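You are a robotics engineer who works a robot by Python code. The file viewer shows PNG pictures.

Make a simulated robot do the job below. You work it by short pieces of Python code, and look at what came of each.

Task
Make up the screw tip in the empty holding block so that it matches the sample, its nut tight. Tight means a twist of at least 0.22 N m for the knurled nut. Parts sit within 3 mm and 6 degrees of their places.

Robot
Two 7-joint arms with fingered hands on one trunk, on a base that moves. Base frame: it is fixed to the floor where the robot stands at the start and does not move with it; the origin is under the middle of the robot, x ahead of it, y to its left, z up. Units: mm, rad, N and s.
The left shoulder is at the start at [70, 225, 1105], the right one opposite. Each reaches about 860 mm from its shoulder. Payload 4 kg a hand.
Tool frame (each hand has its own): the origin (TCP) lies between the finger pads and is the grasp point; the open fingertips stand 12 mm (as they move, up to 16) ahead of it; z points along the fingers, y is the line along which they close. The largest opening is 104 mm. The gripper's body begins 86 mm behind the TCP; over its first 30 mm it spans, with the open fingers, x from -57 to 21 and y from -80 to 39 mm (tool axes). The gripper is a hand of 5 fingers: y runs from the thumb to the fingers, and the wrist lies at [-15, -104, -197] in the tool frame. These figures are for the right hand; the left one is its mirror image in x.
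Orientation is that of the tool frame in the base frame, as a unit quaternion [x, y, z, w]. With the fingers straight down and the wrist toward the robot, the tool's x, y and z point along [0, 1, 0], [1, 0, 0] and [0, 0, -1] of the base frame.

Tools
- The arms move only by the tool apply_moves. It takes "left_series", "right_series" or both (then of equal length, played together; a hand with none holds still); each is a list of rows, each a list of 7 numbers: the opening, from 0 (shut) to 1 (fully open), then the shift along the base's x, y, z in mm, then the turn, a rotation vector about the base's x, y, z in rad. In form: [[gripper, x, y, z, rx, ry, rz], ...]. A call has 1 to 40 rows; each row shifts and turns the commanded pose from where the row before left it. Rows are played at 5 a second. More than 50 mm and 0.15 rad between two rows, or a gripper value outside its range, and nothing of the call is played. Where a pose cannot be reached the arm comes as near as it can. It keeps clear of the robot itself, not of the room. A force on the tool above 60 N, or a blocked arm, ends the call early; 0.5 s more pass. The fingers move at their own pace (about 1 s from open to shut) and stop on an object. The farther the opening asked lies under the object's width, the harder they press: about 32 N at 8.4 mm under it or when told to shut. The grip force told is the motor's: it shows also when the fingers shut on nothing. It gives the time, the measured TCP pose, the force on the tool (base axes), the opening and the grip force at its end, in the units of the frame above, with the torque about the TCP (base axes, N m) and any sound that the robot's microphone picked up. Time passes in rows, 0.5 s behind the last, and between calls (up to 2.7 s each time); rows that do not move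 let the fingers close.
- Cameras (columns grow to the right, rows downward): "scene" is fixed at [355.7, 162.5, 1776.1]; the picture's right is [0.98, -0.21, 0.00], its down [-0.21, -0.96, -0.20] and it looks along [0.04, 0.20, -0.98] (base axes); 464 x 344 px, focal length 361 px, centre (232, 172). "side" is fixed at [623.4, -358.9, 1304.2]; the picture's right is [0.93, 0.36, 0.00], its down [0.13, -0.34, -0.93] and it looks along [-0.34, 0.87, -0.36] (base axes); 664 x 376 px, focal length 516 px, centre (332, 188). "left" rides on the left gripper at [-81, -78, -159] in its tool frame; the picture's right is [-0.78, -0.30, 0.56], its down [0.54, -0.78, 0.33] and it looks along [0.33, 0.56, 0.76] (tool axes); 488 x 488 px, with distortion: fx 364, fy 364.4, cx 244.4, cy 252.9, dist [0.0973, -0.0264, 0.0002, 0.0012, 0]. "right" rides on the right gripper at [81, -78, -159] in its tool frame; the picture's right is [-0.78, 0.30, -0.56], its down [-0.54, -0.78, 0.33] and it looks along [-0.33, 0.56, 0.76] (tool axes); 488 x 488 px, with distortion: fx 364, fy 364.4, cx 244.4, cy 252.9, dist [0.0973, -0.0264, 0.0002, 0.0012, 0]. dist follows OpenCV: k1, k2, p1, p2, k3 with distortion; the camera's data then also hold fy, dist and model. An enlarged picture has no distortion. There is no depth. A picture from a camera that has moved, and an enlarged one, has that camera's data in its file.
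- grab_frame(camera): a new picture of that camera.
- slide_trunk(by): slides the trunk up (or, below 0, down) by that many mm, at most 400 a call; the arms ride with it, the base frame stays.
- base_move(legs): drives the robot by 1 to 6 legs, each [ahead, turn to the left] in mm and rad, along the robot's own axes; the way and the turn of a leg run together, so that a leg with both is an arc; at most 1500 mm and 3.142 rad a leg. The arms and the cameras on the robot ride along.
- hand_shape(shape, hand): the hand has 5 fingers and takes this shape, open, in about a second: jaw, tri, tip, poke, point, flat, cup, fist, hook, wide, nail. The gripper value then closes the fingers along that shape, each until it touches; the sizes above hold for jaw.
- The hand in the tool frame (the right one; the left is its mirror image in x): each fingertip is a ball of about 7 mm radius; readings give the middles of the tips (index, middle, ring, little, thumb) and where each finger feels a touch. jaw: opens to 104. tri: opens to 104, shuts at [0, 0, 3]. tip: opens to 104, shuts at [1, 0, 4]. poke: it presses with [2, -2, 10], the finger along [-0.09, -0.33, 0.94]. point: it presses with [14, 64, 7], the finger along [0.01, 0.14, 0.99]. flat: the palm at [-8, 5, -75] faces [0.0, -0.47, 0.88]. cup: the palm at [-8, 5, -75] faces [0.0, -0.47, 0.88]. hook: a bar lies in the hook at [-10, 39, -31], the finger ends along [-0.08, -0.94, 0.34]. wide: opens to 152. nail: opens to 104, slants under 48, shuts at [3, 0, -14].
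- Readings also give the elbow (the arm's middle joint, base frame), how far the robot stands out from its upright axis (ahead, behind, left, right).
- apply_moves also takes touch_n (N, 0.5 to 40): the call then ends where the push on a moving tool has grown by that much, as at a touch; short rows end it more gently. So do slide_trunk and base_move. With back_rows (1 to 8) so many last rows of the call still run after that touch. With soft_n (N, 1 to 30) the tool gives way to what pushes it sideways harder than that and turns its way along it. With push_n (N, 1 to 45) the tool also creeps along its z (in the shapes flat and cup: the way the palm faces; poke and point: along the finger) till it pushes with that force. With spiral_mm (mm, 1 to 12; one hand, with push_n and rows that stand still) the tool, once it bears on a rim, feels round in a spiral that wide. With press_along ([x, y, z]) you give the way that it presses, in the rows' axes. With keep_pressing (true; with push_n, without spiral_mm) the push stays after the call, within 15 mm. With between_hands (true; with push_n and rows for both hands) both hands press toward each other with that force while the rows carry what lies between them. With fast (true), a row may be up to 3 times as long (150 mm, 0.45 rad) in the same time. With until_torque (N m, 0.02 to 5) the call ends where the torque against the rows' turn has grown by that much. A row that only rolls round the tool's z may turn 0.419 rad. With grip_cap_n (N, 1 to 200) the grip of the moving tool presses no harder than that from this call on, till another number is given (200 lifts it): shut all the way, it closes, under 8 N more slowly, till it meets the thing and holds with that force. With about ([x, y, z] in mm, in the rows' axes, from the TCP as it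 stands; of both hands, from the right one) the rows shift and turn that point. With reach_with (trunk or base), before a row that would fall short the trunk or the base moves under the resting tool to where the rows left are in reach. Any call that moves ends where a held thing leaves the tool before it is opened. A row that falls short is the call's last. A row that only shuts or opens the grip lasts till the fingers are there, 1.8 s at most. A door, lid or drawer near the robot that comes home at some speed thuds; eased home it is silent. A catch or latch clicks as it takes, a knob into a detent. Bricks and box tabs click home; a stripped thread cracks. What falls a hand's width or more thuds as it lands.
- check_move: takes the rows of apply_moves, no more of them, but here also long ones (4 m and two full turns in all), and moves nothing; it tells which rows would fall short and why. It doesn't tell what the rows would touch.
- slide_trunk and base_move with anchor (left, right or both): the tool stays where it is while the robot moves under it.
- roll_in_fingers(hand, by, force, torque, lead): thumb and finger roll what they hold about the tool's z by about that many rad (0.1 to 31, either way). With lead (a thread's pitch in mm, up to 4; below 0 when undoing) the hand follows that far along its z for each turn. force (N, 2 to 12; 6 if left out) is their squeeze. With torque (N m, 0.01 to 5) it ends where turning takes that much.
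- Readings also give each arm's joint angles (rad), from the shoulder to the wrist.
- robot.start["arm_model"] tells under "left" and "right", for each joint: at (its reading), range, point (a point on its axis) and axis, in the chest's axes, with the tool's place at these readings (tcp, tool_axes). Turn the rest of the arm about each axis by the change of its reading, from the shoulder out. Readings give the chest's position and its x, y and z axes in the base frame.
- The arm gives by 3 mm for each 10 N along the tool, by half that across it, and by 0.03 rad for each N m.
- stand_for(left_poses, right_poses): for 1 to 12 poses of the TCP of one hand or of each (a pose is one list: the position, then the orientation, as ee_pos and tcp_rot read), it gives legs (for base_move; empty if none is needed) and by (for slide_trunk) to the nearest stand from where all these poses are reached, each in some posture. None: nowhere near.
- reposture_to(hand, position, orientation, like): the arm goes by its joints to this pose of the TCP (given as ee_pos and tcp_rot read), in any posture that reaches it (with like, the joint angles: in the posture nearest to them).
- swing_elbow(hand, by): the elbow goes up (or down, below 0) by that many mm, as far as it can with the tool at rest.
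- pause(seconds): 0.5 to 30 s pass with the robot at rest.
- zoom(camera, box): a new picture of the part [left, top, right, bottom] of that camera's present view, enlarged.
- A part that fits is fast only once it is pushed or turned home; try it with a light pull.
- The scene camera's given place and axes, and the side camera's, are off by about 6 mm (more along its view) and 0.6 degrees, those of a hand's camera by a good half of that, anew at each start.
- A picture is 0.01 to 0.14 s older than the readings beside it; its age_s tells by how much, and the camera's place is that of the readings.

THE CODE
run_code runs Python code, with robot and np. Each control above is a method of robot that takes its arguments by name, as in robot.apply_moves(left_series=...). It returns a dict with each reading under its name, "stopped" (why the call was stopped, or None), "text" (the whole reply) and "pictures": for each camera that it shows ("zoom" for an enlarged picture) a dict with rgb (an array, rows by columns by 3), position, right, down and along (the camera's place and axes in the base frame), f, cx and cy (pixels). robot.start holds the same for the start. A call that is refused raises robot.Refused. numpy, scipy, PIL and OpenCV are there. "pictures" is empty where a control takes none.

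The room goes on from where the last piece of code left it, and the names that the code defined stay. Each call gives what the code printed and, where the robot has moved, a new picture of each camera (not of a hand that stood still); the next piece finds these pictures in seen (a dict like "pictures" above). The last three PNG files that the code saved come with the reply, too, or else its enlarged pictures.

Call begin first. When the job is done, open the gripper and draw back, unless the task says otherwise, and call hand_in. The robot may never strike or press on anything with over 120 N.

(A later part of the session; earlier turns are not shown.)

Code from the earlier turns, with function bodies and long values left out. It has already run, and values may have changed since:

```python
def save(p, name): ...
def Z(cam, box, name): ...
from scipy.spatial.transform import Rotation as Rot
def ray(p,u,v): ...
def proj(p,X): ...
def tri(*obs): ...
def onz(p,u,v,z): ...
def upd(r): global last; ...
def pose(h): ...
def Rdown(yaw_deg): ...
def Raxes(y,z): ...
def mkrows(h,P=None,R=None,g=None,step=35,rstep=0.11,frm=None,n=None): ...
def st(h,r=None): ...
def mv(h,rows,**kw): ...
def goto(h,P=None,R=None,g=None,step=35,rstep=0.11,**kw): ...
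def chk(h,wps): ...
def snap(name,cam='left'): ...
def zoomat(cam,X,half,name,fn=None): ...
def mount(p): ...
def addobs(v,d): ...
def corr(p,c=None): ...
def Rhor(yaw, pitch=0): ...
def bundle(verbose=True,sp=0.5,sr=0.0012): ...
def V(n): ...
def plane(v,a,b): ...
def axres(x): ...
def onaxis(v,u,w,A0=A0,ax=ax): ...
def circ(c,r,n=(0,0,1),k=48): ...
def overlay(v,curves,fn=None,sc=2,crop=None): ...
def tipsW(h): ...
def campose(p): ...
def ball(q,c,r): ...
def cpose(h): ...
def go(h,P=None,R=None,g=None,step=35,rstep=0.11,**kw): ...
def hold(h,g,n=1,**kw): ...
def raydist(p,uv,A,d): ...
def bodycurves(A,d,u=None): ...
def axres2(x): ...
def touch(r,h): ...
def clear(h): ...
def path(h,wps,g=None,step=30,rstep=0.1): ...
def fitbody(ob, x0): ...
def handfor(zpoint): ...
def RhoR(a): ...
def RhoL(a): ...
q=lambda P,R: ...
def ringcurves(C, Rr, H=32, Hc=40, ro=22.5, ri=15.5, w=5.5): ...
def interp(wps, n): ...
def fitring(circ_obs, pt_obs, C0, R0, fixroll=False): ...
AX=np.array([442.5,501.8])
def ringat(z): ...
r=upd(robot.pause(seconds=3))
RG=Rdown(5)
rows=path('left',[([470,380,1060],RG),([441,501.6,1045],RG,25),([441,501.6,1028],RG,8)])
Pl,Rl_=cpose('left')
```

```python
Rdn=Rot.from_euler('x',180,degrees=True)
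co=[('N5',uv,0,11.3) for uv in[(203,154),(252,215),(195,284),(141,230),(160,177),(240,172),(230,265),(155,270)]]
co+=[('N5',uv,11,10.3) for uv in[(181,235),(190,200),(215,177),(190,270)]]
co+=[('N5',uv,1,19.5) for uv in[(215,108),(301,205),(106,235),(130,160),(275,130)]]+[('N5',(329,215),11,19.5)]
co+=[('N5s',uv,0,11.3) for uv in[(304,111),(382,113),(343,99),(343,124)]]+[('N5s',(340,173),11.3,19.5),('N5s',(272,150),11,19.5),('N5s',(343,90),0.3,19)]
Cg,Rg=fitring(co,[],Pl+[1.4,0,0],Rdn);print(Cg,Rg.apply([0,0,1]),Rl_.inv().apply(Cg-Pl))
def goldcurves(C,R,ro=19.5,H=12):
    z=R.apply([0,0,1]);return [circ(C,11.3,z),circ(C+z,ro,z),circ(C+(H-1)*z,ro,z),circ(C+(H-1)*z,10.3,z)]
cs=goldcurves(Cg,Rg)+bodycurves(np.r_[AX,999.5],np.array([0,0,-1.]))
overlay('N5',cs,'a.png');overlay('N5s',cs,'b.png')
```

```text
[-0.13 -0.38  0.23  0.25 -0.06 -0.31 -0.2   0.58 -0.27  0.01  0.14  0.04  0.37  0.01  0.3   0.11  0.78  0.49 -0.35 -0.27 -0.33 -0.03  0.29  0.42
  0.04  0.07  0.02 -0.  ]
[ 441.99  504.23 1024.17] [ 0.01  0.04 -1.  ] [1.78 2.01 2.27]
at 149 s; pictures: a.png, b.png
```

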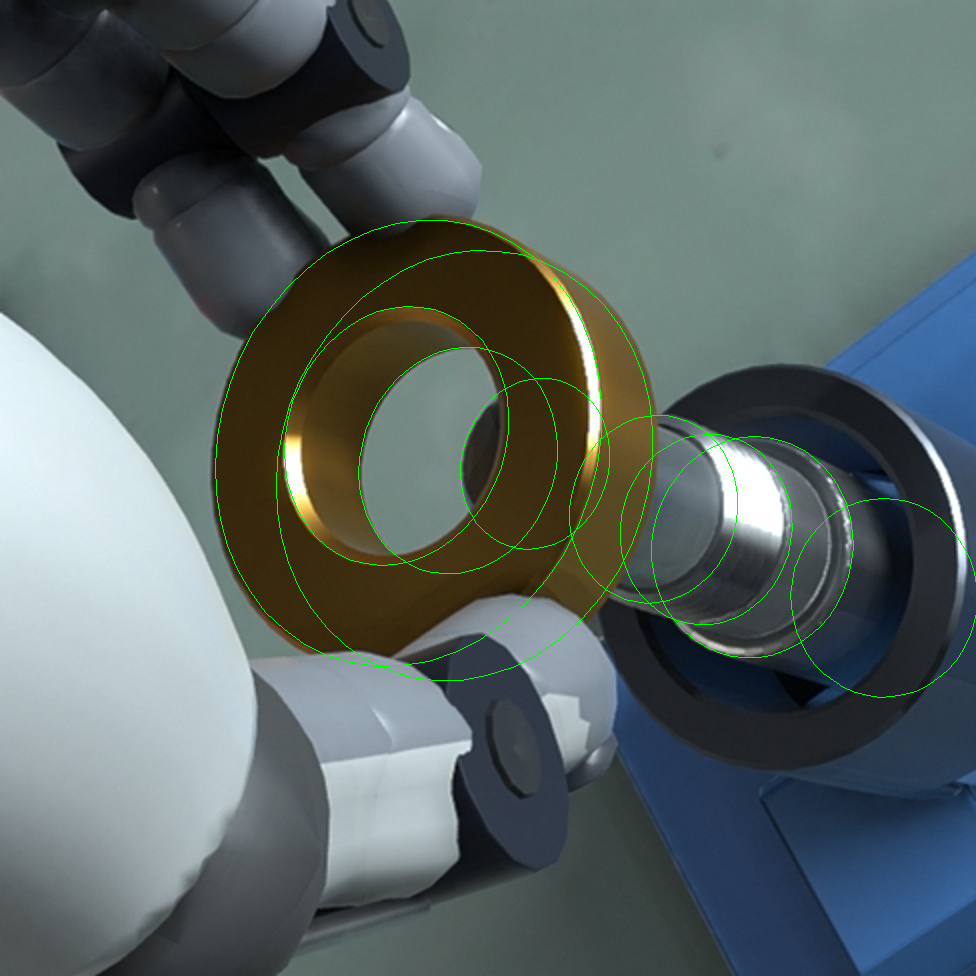

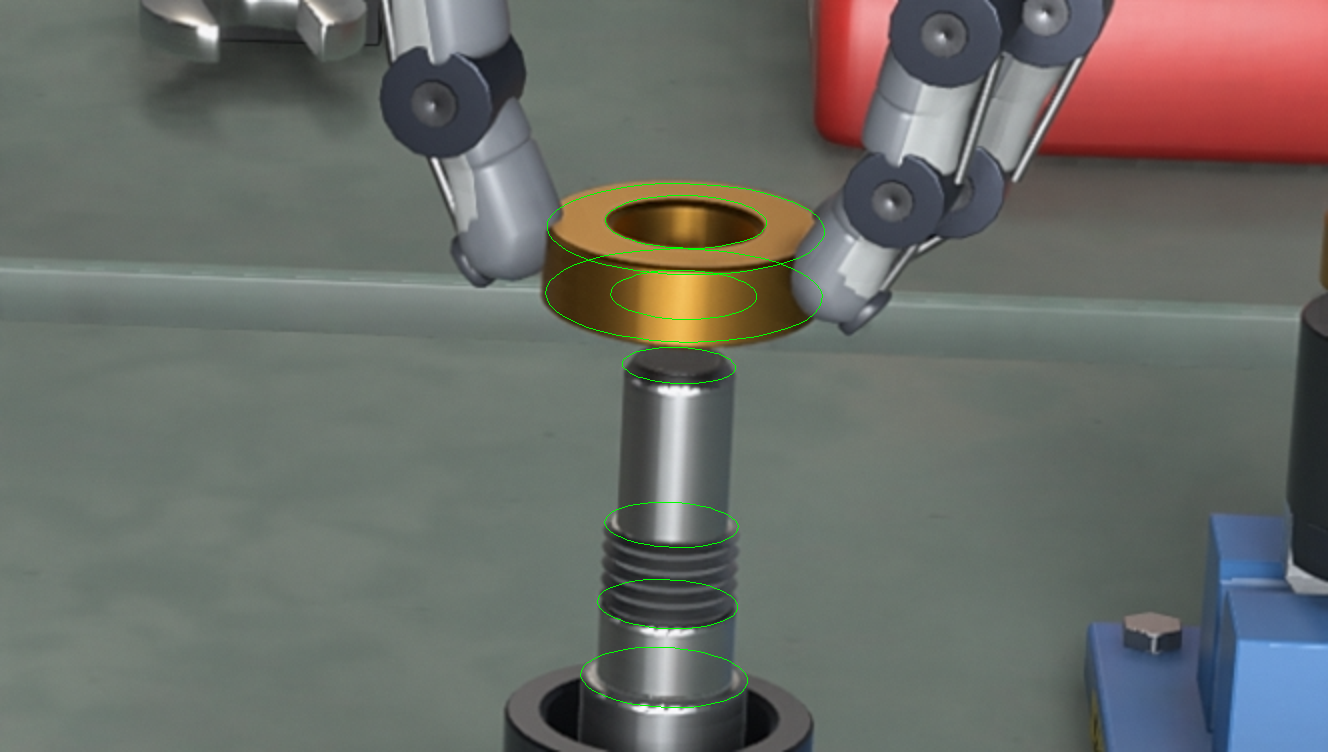

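```python
Cg_t=Rl_.inv().apply(Cg+Rg.apply([0,0,6])-Pl)+np.array([-0.2,-0.1,0])
Rh=Rot.from_rotvec([-0.028,0.007,0])*Rl_
def goldat(z): return np.array([AX[0],AX[1],z])-Rh.apply(Cg_t)   # z of the ring's middle
go('left',goldat(1015),Rh,step=3)
go('left',goldat(1001),None,step=3,touch_n=3)
go('left',goldat(989),None,step=3,touch_n=3)
Pl,Rl_=cpose('left')
zoomat('left',Pl+[0,0,-15],80,'N6');zoomat('side',Pl+[0,0,-10],30,'N6s')
cs=goldcurves(Pl+Rl_.apply(Cg_t)+[0,0,6],Rdn)+bodycurves(np.r_[AX,999.5],np.array([0,0,-1.]))
overlay('N6',cs,'a.png');overlay('N6s',[],'b.png')
```

```text
left t 149.6 stop: None p [ 441.9  500.1 1025.5] z [-0.006, -0.027, -1.0] y [0.996, 0.089, -0.008] F [0.2, 0.1, -1.2] T [0.0, 0.0, -0.01] w 33.1 gf 10.3
   cam-pose [ 440.29  498.8  1023.14] err [-0.45 -1.27 -0.2 ] [ 0.21 -0.13 -0.14]
left t 150.9 stop: None p [ 442.1  499.7 1009.2] z [-0.006, -0.027, -1.0] y [0.996, 0.089, -0.008] F [-0.7, -0.1, -0.3] T [0.02, 0.03, 0.0] w 33.0 gf 9.9
   cam-pose [ 441.97  500.92 1009.67] err [1.22 0.85 0.33] None
left t 152.2 stop: None p [441.3 500.5 996.6] z [-0.007, -0.026, -1.0] y [0.996, 0.089, -0.01] F [-0.1, 0.5, -1.0] T [0.01, 0.06, -0.01] w 33.0 gf 9.9
   cam-pose [440.08 501.13 995.33] err [-0.67  1.06 -2.01] None
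at 152 s; pictures: scene, left, side, a.png, b.png
```

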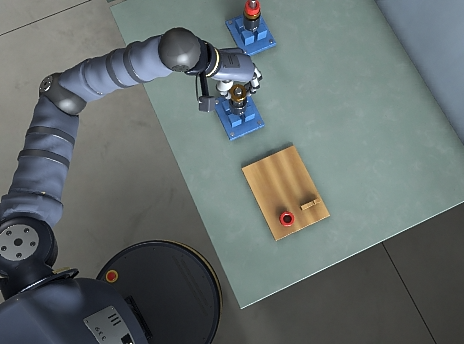

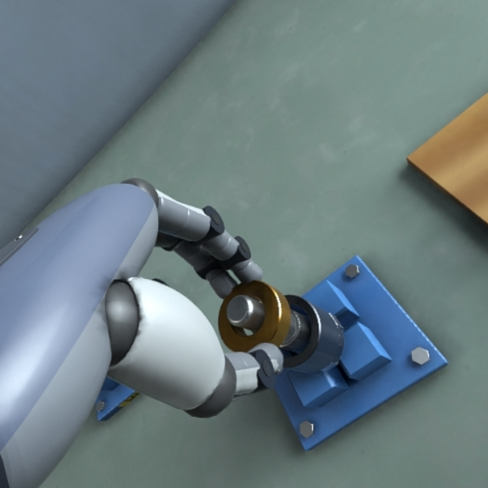

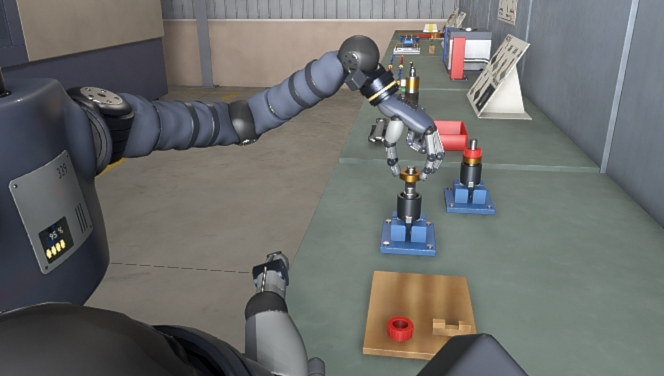

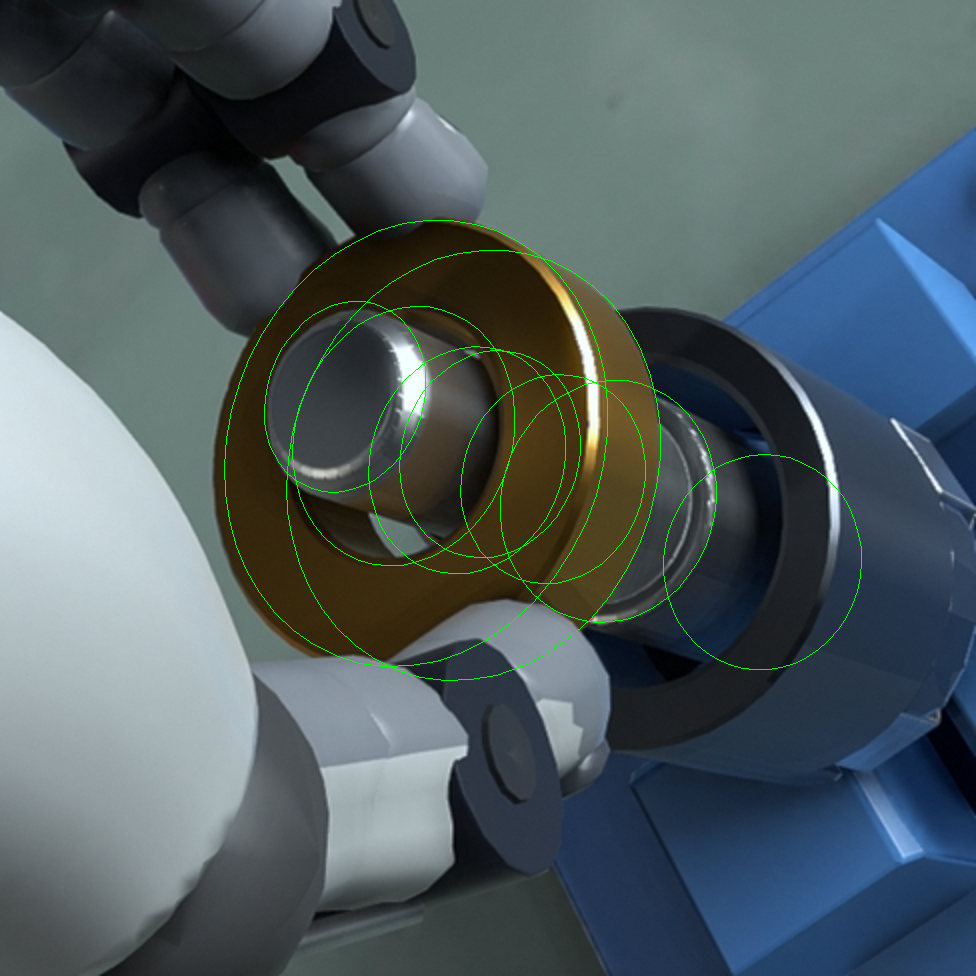

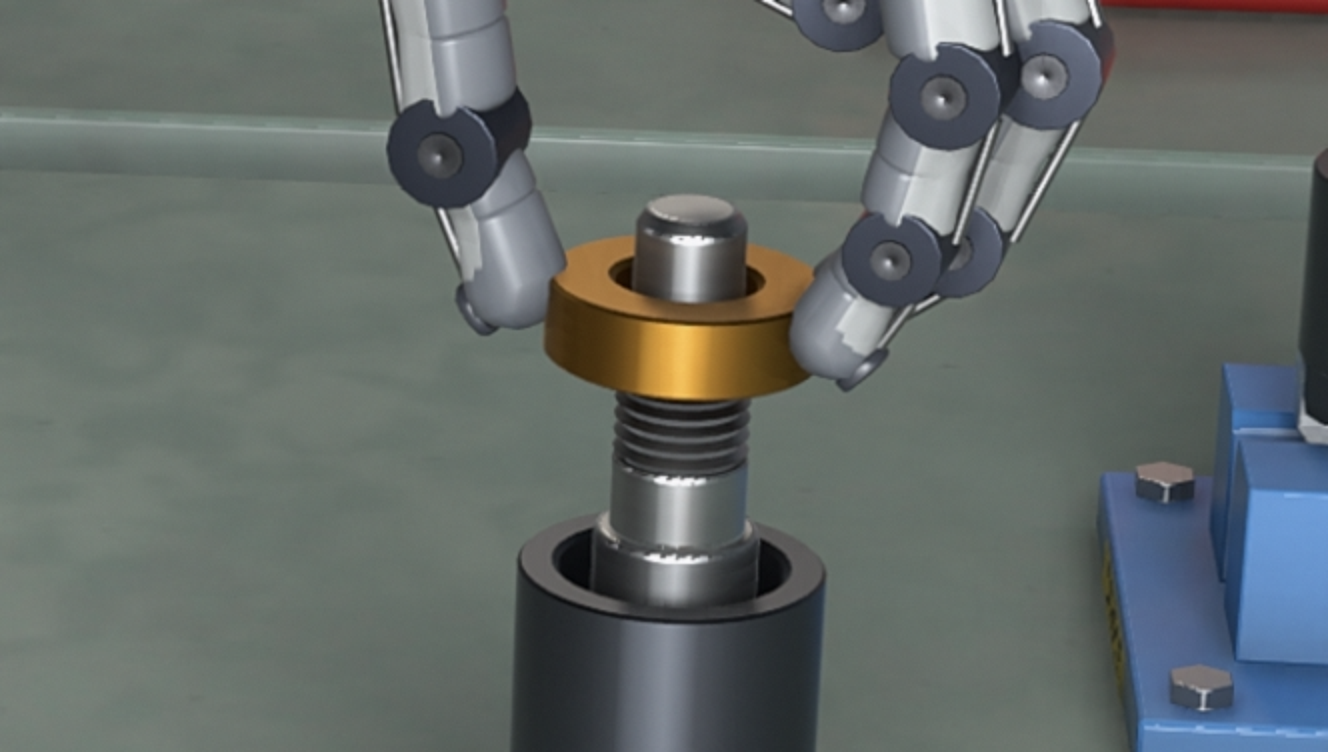

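```python
r=mv('left',[[0,0.5,-1.2,0,0,0,0]]+[[0,0,0,-1.5,0,0,0]]*21,touch_n=4);touch(r,'left')
Pl,Rl_=cpose('left');print('ring middle',Pl+Rl_.apply(Cg_t))
zoomat('left',Pl+[0,0,-5],80,'N7','a.png');zoomat('side',Pl+[0,0,-5],30,'N7s','b.png')
```

```text
left t 157.2 stop: stopped in row 22 (left hand): the force on the tool changed by as much as was asked; the commanded pose now lies on the row's line, as far along as the tool got p [441.9 497.9 969.5] z [-0.006, -0.027, -1.0] y [0.996, 0.089, -0.008] F [0.1, -0.3, 0.4] T [0.02, 0.02, 0.0] w 35.6 gf 9.7
    left_fingertips: [[-9.7, 22.5, 3.1], [10.1, 23.5, 3.0], [24.9, -4.1, -65.9], [36.8, -5.9, -70.2], [0.2, -24.8, 2.1]]
    left_touch: [[-7.2, 18.2, 2.3], [7.7, 18.9, 2.8], -, -, [0.1, -18.3, 2.6]]
ring middle [443.25 500.28 960.78]
at 157 s; pictures: scene, left, side, a.png, b.png
```

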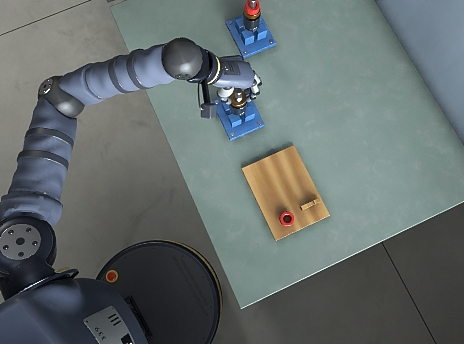

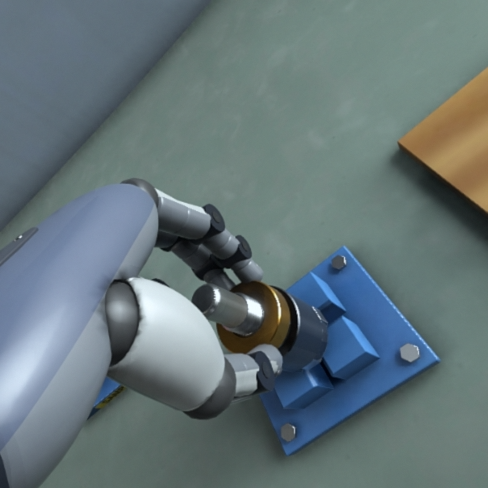

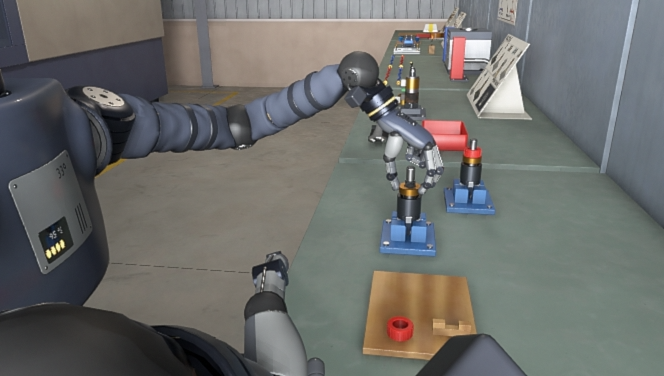

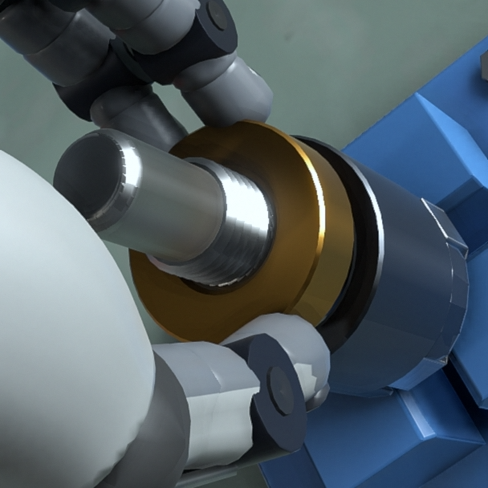

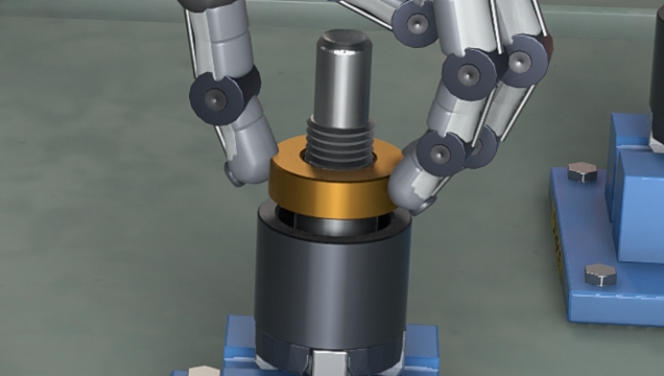

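```python
hold('left',0.45);hold('left',0.58)
r=mv('left',[[0.58,0,0,10,0,0,0]]*7,touch_n=4)
zoomat('side',[470,580,960],45,'O1s','a.png')
N=np.array([501.7,204.0,885.5])
RG=Rdown(5)
T=N+RG.apply([-1.5,-1.5,0]);T[2]=883.2
rows=path('left',[([470,380,1040],RG),(T+[0,0,60],RG),(T+[0,0,20],RG,10)],g=0.54)
mv('left',rows);upd(robot.pause(seconds=0.5));print(cpose('left')[0]-T)
zoomat('left',N,90,'O2');overlay('O2',[circ(N,17.2),circ(N,11.3),circ(N-[0,0,16],17.2)],'b.png')
```

```text
left t 158.7 stop: None p [442.  497.9 969. ] z [-0.006, -0.027, -1.0] y [0.996, 0.089, -0.008] F [-0.2, 0.6, 0.6] T [-0.06, -0.02, -0.02] w 47.1 gf 0.1
left t 159.4 stop: None p [442.  497.9 969.1] z [-0.006, -0.027, -1.0] y [0.996, 0.089, -0.008] F [-1.2, 0.1, 0.2] T [-0.01, 0.03, 0.03] w 57.9 gf 0.1
left t 162.7 stop: None p [ 441.9  498.8 1039.6] z [-0.006, -0.027, -1.0] y [0.996, 0.089, -0.008] F [0.2, -0.8, 0.8] T [-0.03, -0.02, 0.01] w 57.9 gf 0.0
left t 166.3 stop: None p [499.4 203.6 904.4] z [-0.004, -0.007, -1.0] y [0.996, 0.089, -0.005] F [0.5, 0.0, 0.8] T [-0.01, 0.04, -0.04] w 56.4 gf 0.1
[-2.12  2.87 20.49]
at 167 s; pictures: scene, left, side, a.png, b.png
```

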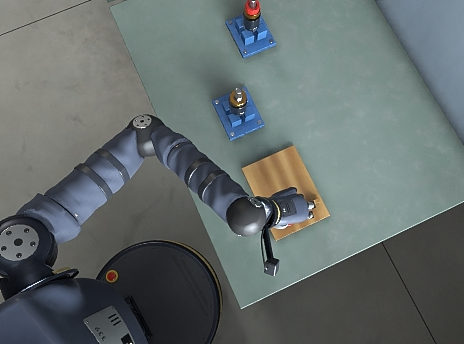

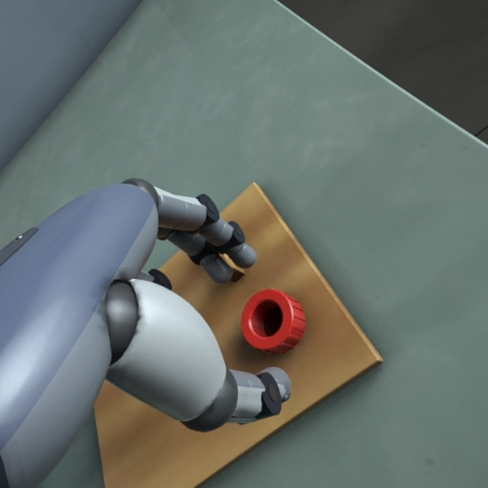

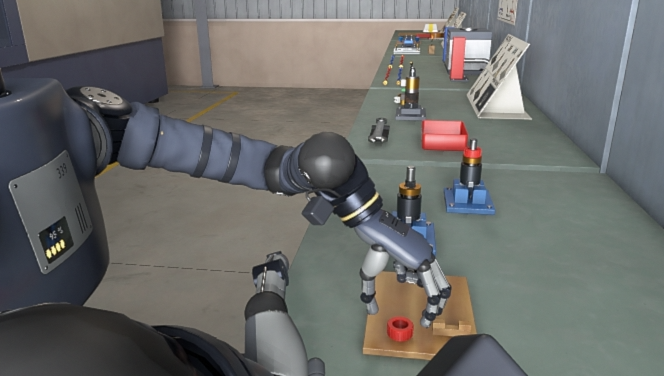

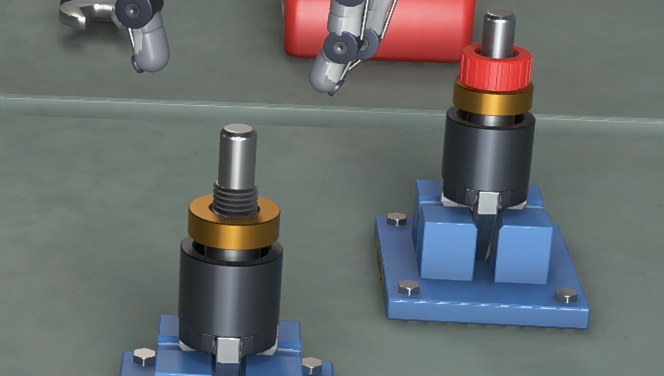

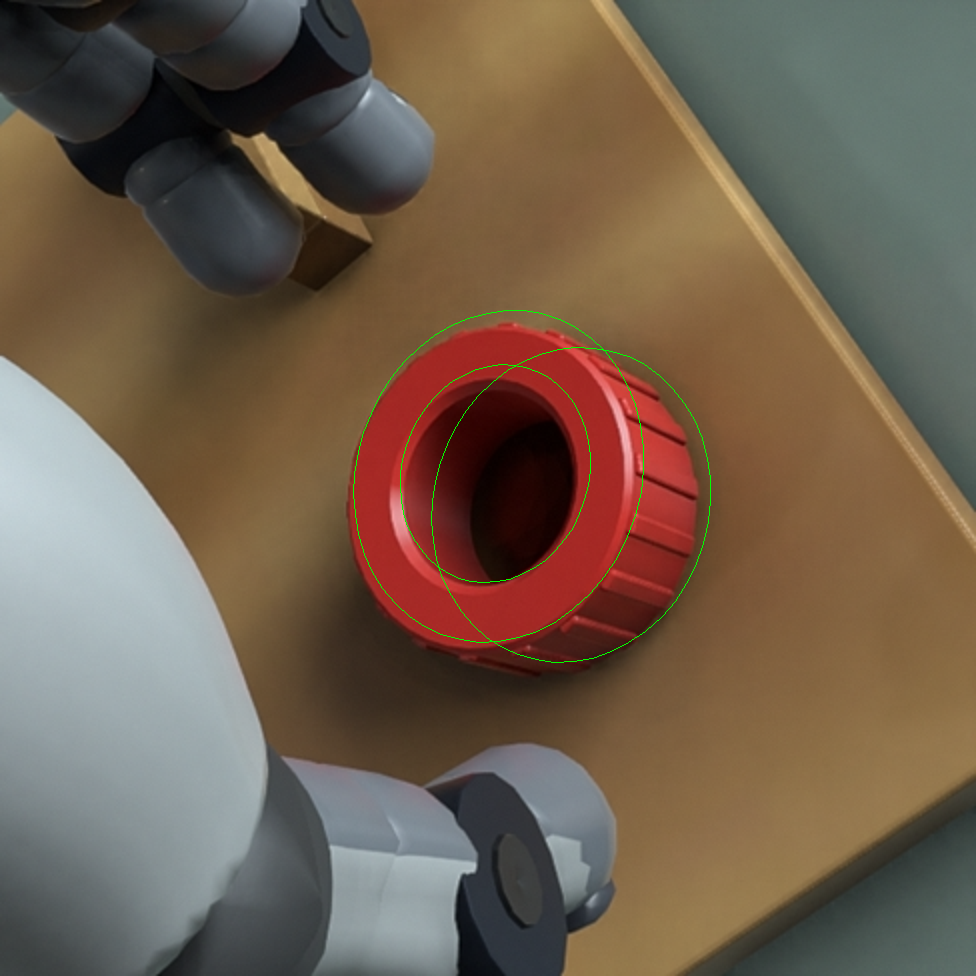

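```python
N=onz(V('O2'),244,241.5,885.3);print(N)
RG=Rdown(-22)
T=N+RG.apply([-1.5,-1.0,0]);T[2]=883.3
go('left',T+[0,0,20],RG,g=0.52,rstep=0.08)
go('left',T+[0,0,8],None,step=4,touch_n=3)
r=go('left',T,None,step=2.5,touch_n=3);touch(r,'left')
zoomat('left',N,80,'O3','a.png')
hold('left',0.42)
r=hold('left',0.0,3,grip_cap_n=10);touch(r,'left')
r=mv('left',[[0,0,0,3,0,0,0]]*2+[[0,0,0,0,0,0,0]]*3); touch(r,'left')
Pl,Rl_=cpose('left')
zoomat('left',Pl,80,'O4','b.png');zoomat('side',Pl,30,'O4s','c.png')
```

```text
[500.88 204.95 885.3 ]
left t 168.3 stop: None p [502.1 202.4 902.2] z [0.004, 0.008, -1.0] y [0.925, -0.379, 0.001] F [-0.1, 0.4, -0.4] T [0.0, 0.01, -0.03] w 53.5 gf 0.0
   cam-pose [500.92 203.37 902.11] err [ 1.53 -0.57 -1.19] [ 0.39 -0.5  -0.26]
left t 169.3 stop: None p [501.2 202.2 892.9] z [0.006, 0.006, -1.0] y [0.926, -0.377, 0.003] F [0.0, 0.6, 0.0] T [-0.02, 0.02, 0.02] w 53.5 gf 0.1
   cam-pose [499.58 202.97 892.05] err [ 0.19 -0.97  0.75] None
left t 170.5 stop: None p [501.7 203.6 883.9] z [0.006, 0.006, -1.0] y [0.926, -0.377, 0.003] F [0.3, 0.1, -0.2] T [-0.01, -0.01, -0.04] w 53.5 gf 0.0
   cam-pose [498.72 203.01 882.48] err [-0.67 -0.93 -0.82] None
    left_fingertips: [[-8.6, 34.4, 3.9], [8.6, 34.2, 3.7], [24.7, -7.8, -54.4], [36.7, -8.1, -61.6], [-0.4, -34.3, 2.8]]
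left t 171.5 stop: None p [501.7 203.5 883.9] z [0.006, 0.006, -1.0] y [0.926, -0.377, 0.003] F [0.1, 1.3, -0.1] T [-0.01, -0.04, 0.0] w 44.5 gf 0.1
left t 173.5 stop: None p [501.7 203.5 884. ] z [0.006, 0.006, -1.0] y [0.926, -0.377, 0.003] F [0.7, 0.2, 0.4] T [0.01, -0.01, -0.01] w 28.4 gf 9.9
    left_mean force: [-0.13, -0.13, 0.28]
    left_fingertips: [[-6.8, 19.9, 3.6], [9.2, 21.2, 4.4], [24.9, -7.0, -63.2], [35.9, -7.3, -68.8], [0.1, -22.0, 2.8]]
    left_touch: [[-7.5, 15.7, 4.1], [7.6, 16.0, 3.8], -, -, [1.2, -15.8, 3.0]]
left t 174.6 stop: None p [500.  202.9 889.3] z [0.006, 0.006, -1.0] y [0.926, -0.377, 0.003] F [1.0, 0.0, -0.4] T [-0.02, -0.01, 0.02] w 28.4 gf 9.8
    left_mean force: [-0.02, 0.16, 0.09]
    left_fingertips: [[-6.8, 19.9, 3.6], [9.2, 21.2, 4.4], [24.5, -3.7, -66.2], [37.8, -5.6, -70.0], [0.1, -22.0, 2.8]]
    left_touch: [[-7.2, 16.3, 3.3], [8.2, 16.4, 4.3], -, -, [0.9, -16.1, 2.7]]
at 175 s; pictures: scene, left, side, a.png, b.png, c.png
```

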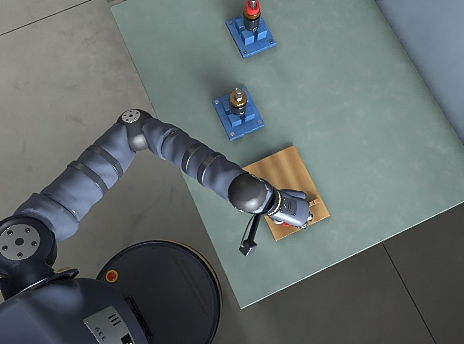

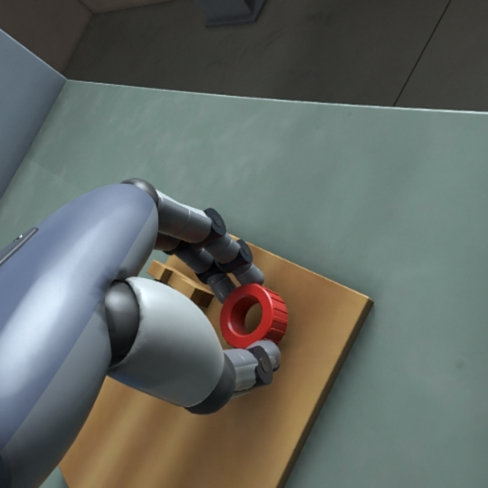

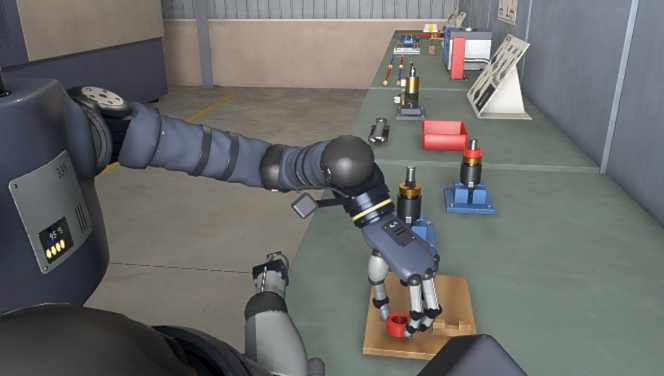

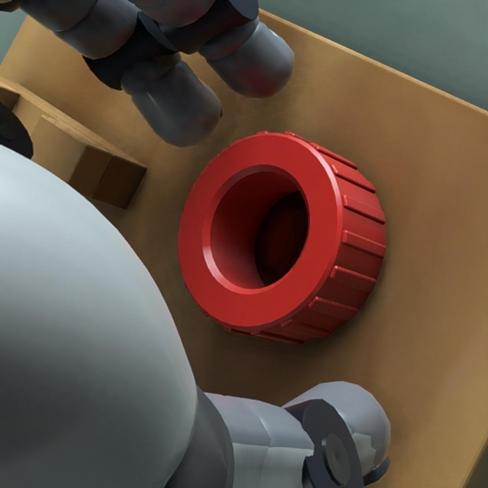

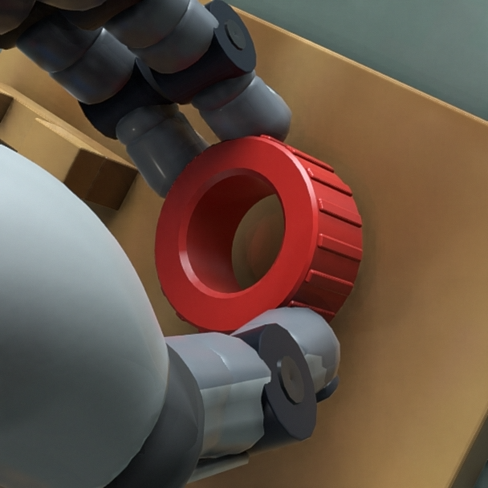

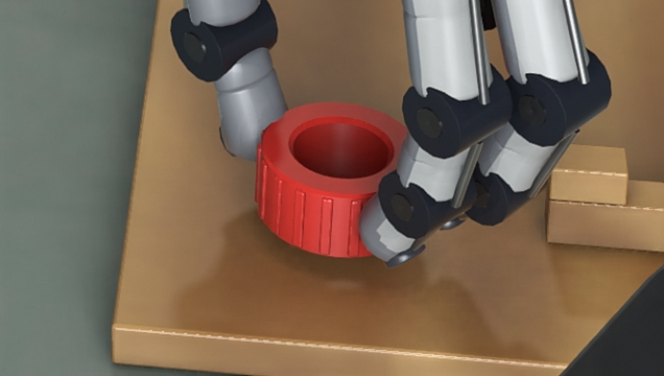

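```python
RG=Rdown(10)
rows=path('left',[(Pl+[0,0,40],None,15),([470,380,1050],RG),([441.5,500,1045],RG,25),([441.5,500,1028],RG,8)])
r=mv('left',rows);upd(robot.pause(seconds=0.5));touch(r,'left')
print([l for l in r['text'].split('\n') if 'allow' in l])
Pl,Rl_=cpose('left');print(Pl)
zoomat('left',Pl+[0,0,-15],80,'O5','a.png');zoomat('side',Pl+[0,0,-20],30,'O5s','b.png')
chk('left',[([442,502,990],Rdown(a)) for a in(10,40,70,100,70,30,0,-30,-60,-90)])
```

```text
left t 178.7 stop: None p [ 442.9  501.2 1029.5] z [-0.004, 0.001, -1.0] y [0.984, 0.176, -0.004] F [-0.5, 0.1, 0.5] T [0.0, 0.04, -0.04] w 27.8 gf 9.5
    left_fingertips: [[-8.9, 20.0, 3.6], [9.2, 21.2, 4.4], [24.5, -3.7, -66.2], [37.8, -5.6, -70.0], [-0.4, -22.4, 2.5]]
    left_touch: [[-7.9, 15.6, 3.8], [7.1, 15.7, 3.5], -, -, [0.5, -17.7, 3.2]]
["left joints allow a turn about the tool's z of: [1.745, -2.618]"]
[ 439.88  501.12 1028.1 ]
every row is in reach
left fingertips at the last pose, as now bent (base frame): [[432.0, 481.0, 985.0], [450.0, 481.0, 985.0], [467.0, 505.0, 1055.0], [479.0, 507.0, 1060.0], [440.0, 523.0, 986.0]]
at 179 s; pictures: scene, left, side, a.png, b.png
```

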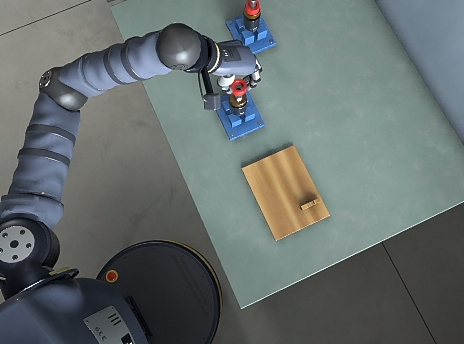

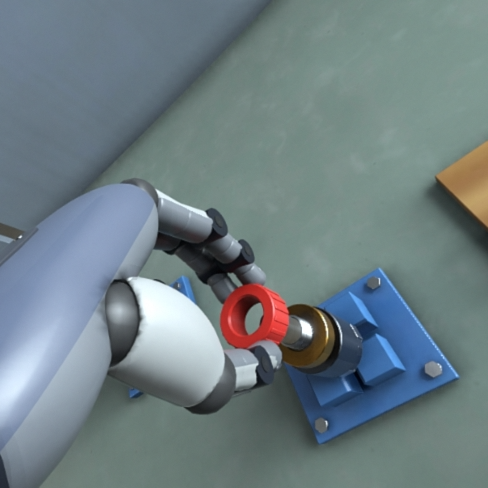

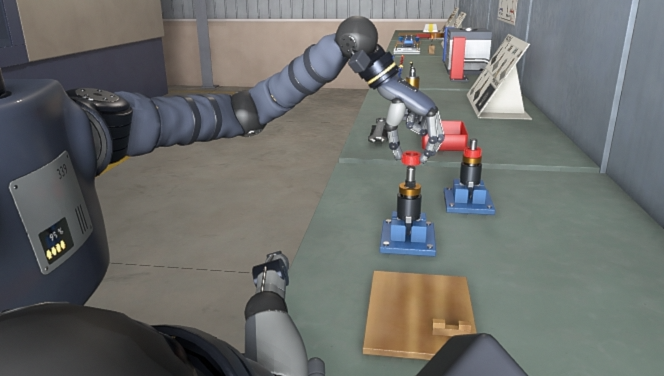

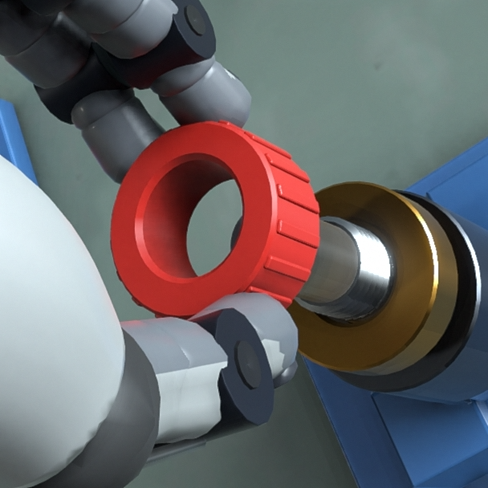

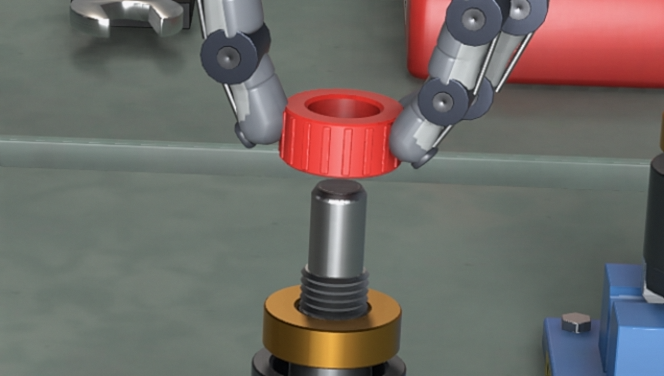

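```python
co=[('O5',uv,0,11.3) for uv in[(195,154),(243,213),(185,282),(134,228),(153,176),(232,172),(222,263),(148,268)]]
co+=[('O5',uv,15,10.3) for uv in[(187,240),(196,205),(220,183),(193,272)]]
co+=[('O5',uv,1,17) for uv in[(200,122),(277,215),(110,230),(130,163),(255,143)]]
co+=[('O5s',uv,0,11.3) for uv in[(305,106),(382,107),(343,94),(343,119)]]+[('O5s',(340,178),15.3,17),('O5s',(343,88),0.3,16.5)]
Cn,Rn=fitring(co,[],Pl+[1.4,0,2],Rdn);print(Cn,Rn.apply([0,0,1]),Rl_.inv().apply(Cn-Pl))
cs=goldcurves(Cn,Rn,17,16)+bodycurves(np.r_[AX,999.5],np.array([0,0,-1.]))
overlay('O5',cs,'a.png');overlay('O5s',cs,'b.png')
```

```text
[-0.33 -0.07  0.13 -0.06 -0.19 -0.23  0.14  0.12 -0.47 -0.07  0.08 -0.05  0.15  0.16  0.2   0.63  0.19 -0.5  -0.13 -0.14  0.05  0.26  0.23  0.03
 -0.07 -0.  ]
[ 441.73  504.15 1027.44] [-0.03  0.02 -1.  ] [2.65 2.36 0.64]
at 179 s; pictures: a.png, b.png
```

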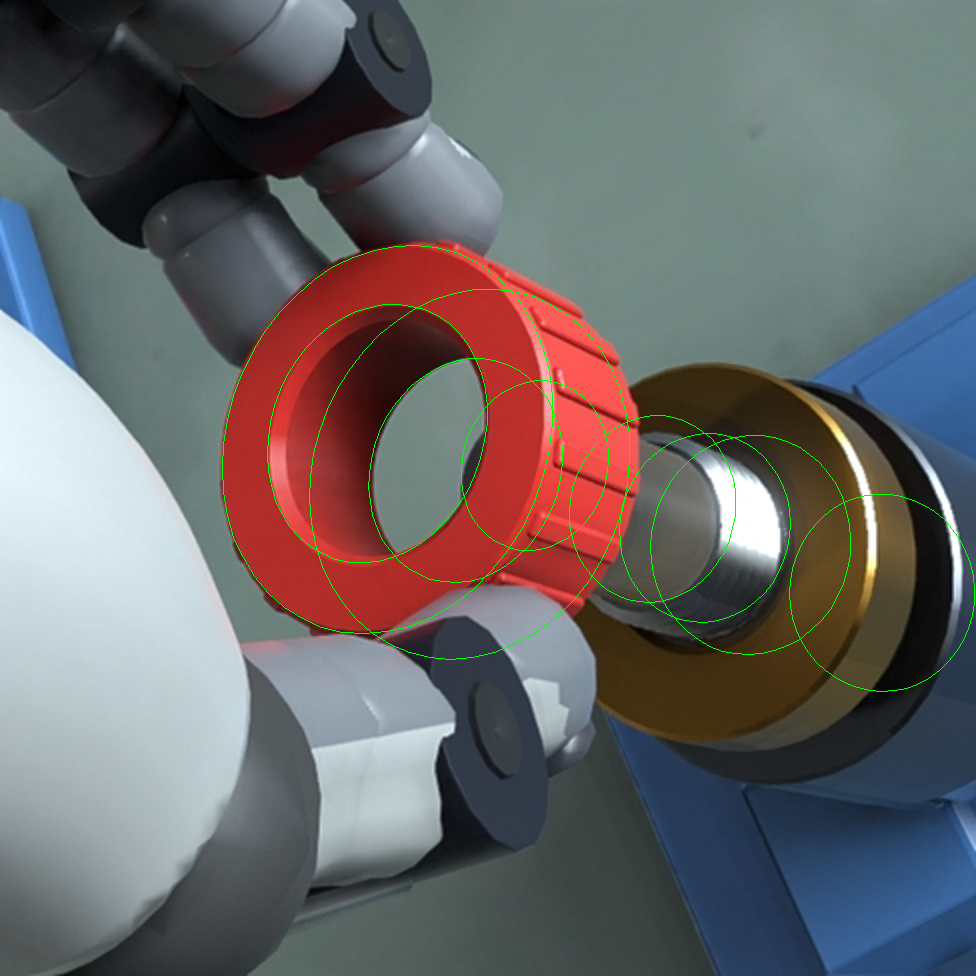

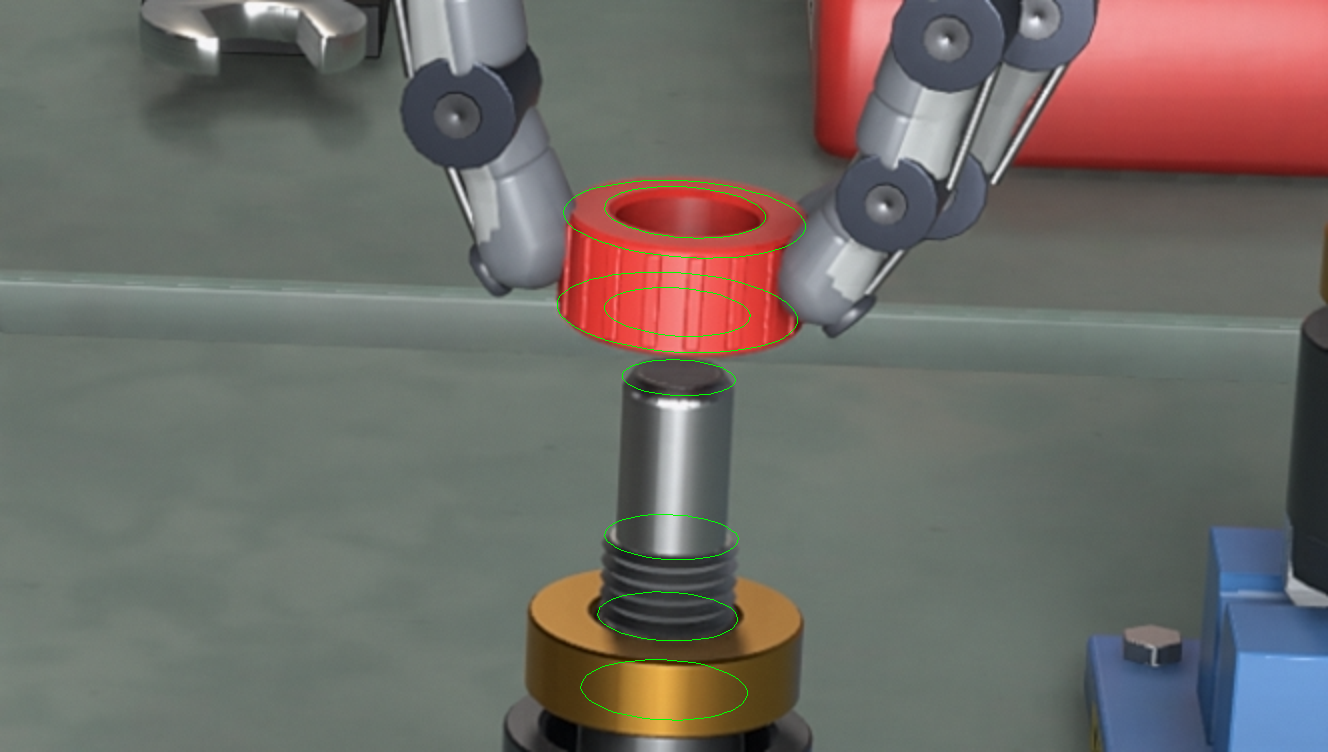

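```python
Cn_t=Rl_.inv().apply(Cn+Rn.apply([0,0,8])-Pl)+np.array([-0.3,-0.2,0])
Rh=Rot.from_rotvec([-0.01,-0.022,0])*Rl_
print((Rh*Rl_.inv()).apply(Rn.apply([0,0,1])))
def nutat(z): return np.array([AX[0],AX[1],z])-Rh.apply(Cn_t)
go('left',nutat(1017),Rh,step=3)
go('left',nutat(1003),None,step=3,touch_n=3)
go('left',nutat(993),None,step=3,touch_n=3)
Pl,Rl_=cpose('left');dxy=(nutat(993)-Pl)[:2]*0.6
r=mv('left',[[0,dxy[0],dxy[1],0,0,0,0]]+[[0,0,0,-1,0,0,0]]*14,touch_n=2.5);touch(r,'left')
Pl,Rl_=cpose('left');print('nut middle',Pl+Rl_.apply(Cn_t))
zoomat('left',Pl+[0,0,-5],80,'O6','a.png');zoomat('side',[442,502,985],30,'O6s','b.png')
```

```text
[-0.01  0.01 -1.  ]
left t 180.0 stop: None p [ 443.8  496.9 1026.3] z [0.014, -0.014, -1.0] y [0.985, 0.173, 0.011] F [-0.6, 0.1, 0.5] T [-0.02, -0.01, 0.01] w 27.8 gf 10.7
   cam-pose [ 441.92  497.04 1026.14] err [ 1.06 -2.02  0.49] [-0.32 -0.07 -0.27]
left t 181.5 stop: None p [ 440.8  500.  1010.9] z [0.013, -0.016, -1.0] y [0.984, 0.176, 0.01] F [-0.8, -0.2, 0.5] T [0.01, -0.03, 0.01] w 27.8 gf 10.2
   cam-pose [ 441.38  500.89 1011.5 ] err [ 0.51  1.84 -0.15] None
left t 182.7 stop: None p [ 441.8  496.9 1001.4] z [0.016, -0.016, -1.0] y [0.985, 0.173, 0.013] F [0.0, 0.1, -0.6] T [0.04, -0.01, 0.01] w 27.8 gf 9.5
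   cam-pose [ 442.66  498.66 1000.38] err [ 1.8  -0.4  -1.26] None
left t 185.7 stop: stopped in row 12 (left hand): the force on the tool changed by as much as was asked; the commanded pose now lies on the row's line, as far along as the tool got p [441.8 497.4 993.8] z [0.016, -0.016, -1.0] y [0.984, 0.176, 0.013] F [-0.2, 0.0, 1.2] T [0.01, -0.03, -0.02] w 27.8 gf 10.1
    left_fingertips: [[-8.9, 20.0, 3.6], [8.9, 19.8, 3.6], [24.5, -3.7, -66.2], [37.8, -5.6, -70.0], [-0.4, -22.4, 2.5]]
    left_touch: [[-8.0, 14.9, 4.5], [8.3, 16.4, 3.3], -, -, [0.1, -17.2, 3.6]]
nut middle [442.97 501.01 985.05]
at 186 s; pictures: scene, left, side, a.png, b.png
```

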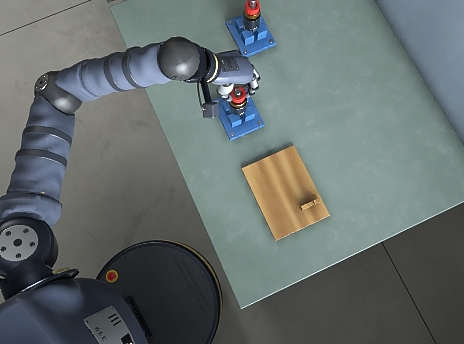

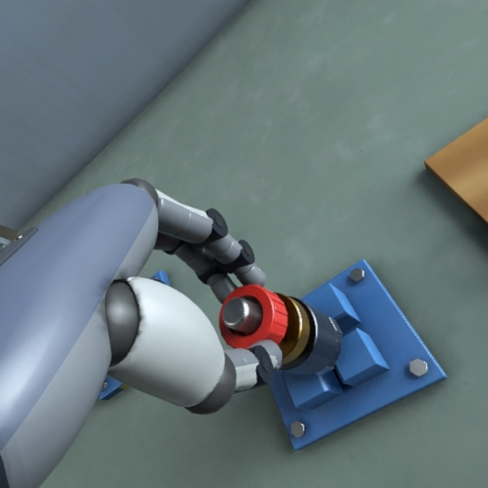

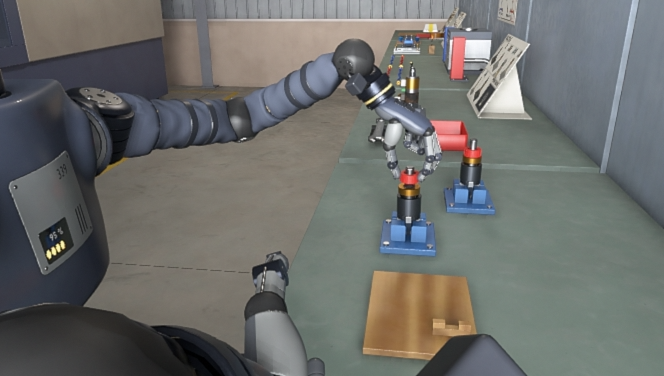

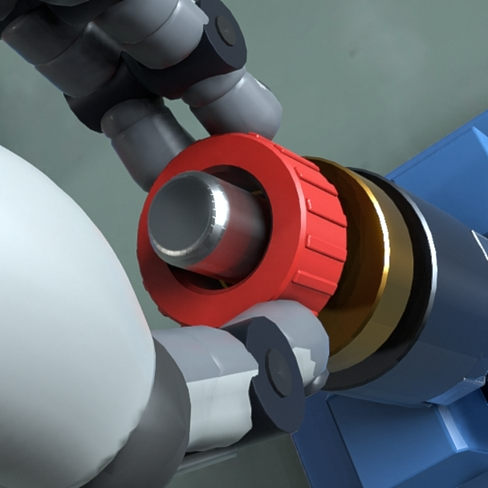

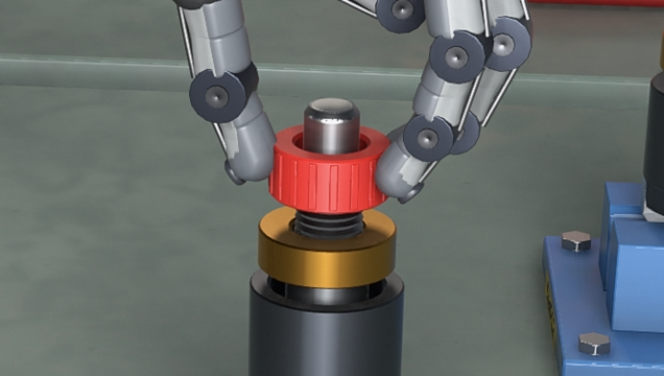

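```python
def sidez(name,fn=None):
    return zoomat('side',[442.5,501.8,980],24,name,fn)
sidez('P0','a.png')
r=mv('left',[[0,0,0,0,0,0,-0.13]]*12,push_n=2.5,until_torque=0.15,about=[0.5,1.2,0]);touch(r,'left');print(r['text'][:300])
Pl,Rl_=cpose('left');print(Pl)
sidez('P1','b.png');zoomat('left',Pl+[0,0,-5],80,'P1l','c.png')
```

```text
left t 188.6 stop: None p [440.2 499.4 993.1] z [-0.014, -0.019, -1.0] y [0.183, -0.983, 0.016] F [1.5, 0.2, 2.5] T [0.06, 0.0, 0.02] w 28.0 gf 9.6
    left_fingertips: [[-8.6, 18.8, 2.9], [9.7, 21.8, 4.0], [24.5, -3.7, -66.2], [37.8, -5.6, -70.0], [-0.6, -21.9, 3.4]]
    left_touch: [[-7.2, 15.2, 2.7], [9.0, 16.6, 2.8], -, -, [1.6, -17.2, 2.8]]
time: 188.6
left_ee_pos: [440.2, 499.4, 993.1]
left_tcp_rot: [0.996, 0.092, -0.008, 0.009]
left_force: [1.5, 0.2, 2.5]
left_torque: [0.06, 0.0, 0.02]
left_grip_width: 28.0
left_grasp_force: 9.6
left_shape: tri
left_fingertips: [[-8.6, 18.8, 2.9], [9.7, 21.8, 4.0], [24.5, -3.7, -66.2], [37.8, -5.6, -
[439.98 501.08 992.05]
at 189 s; pictures: scene, left, side, a.png, b.png, c.png
```

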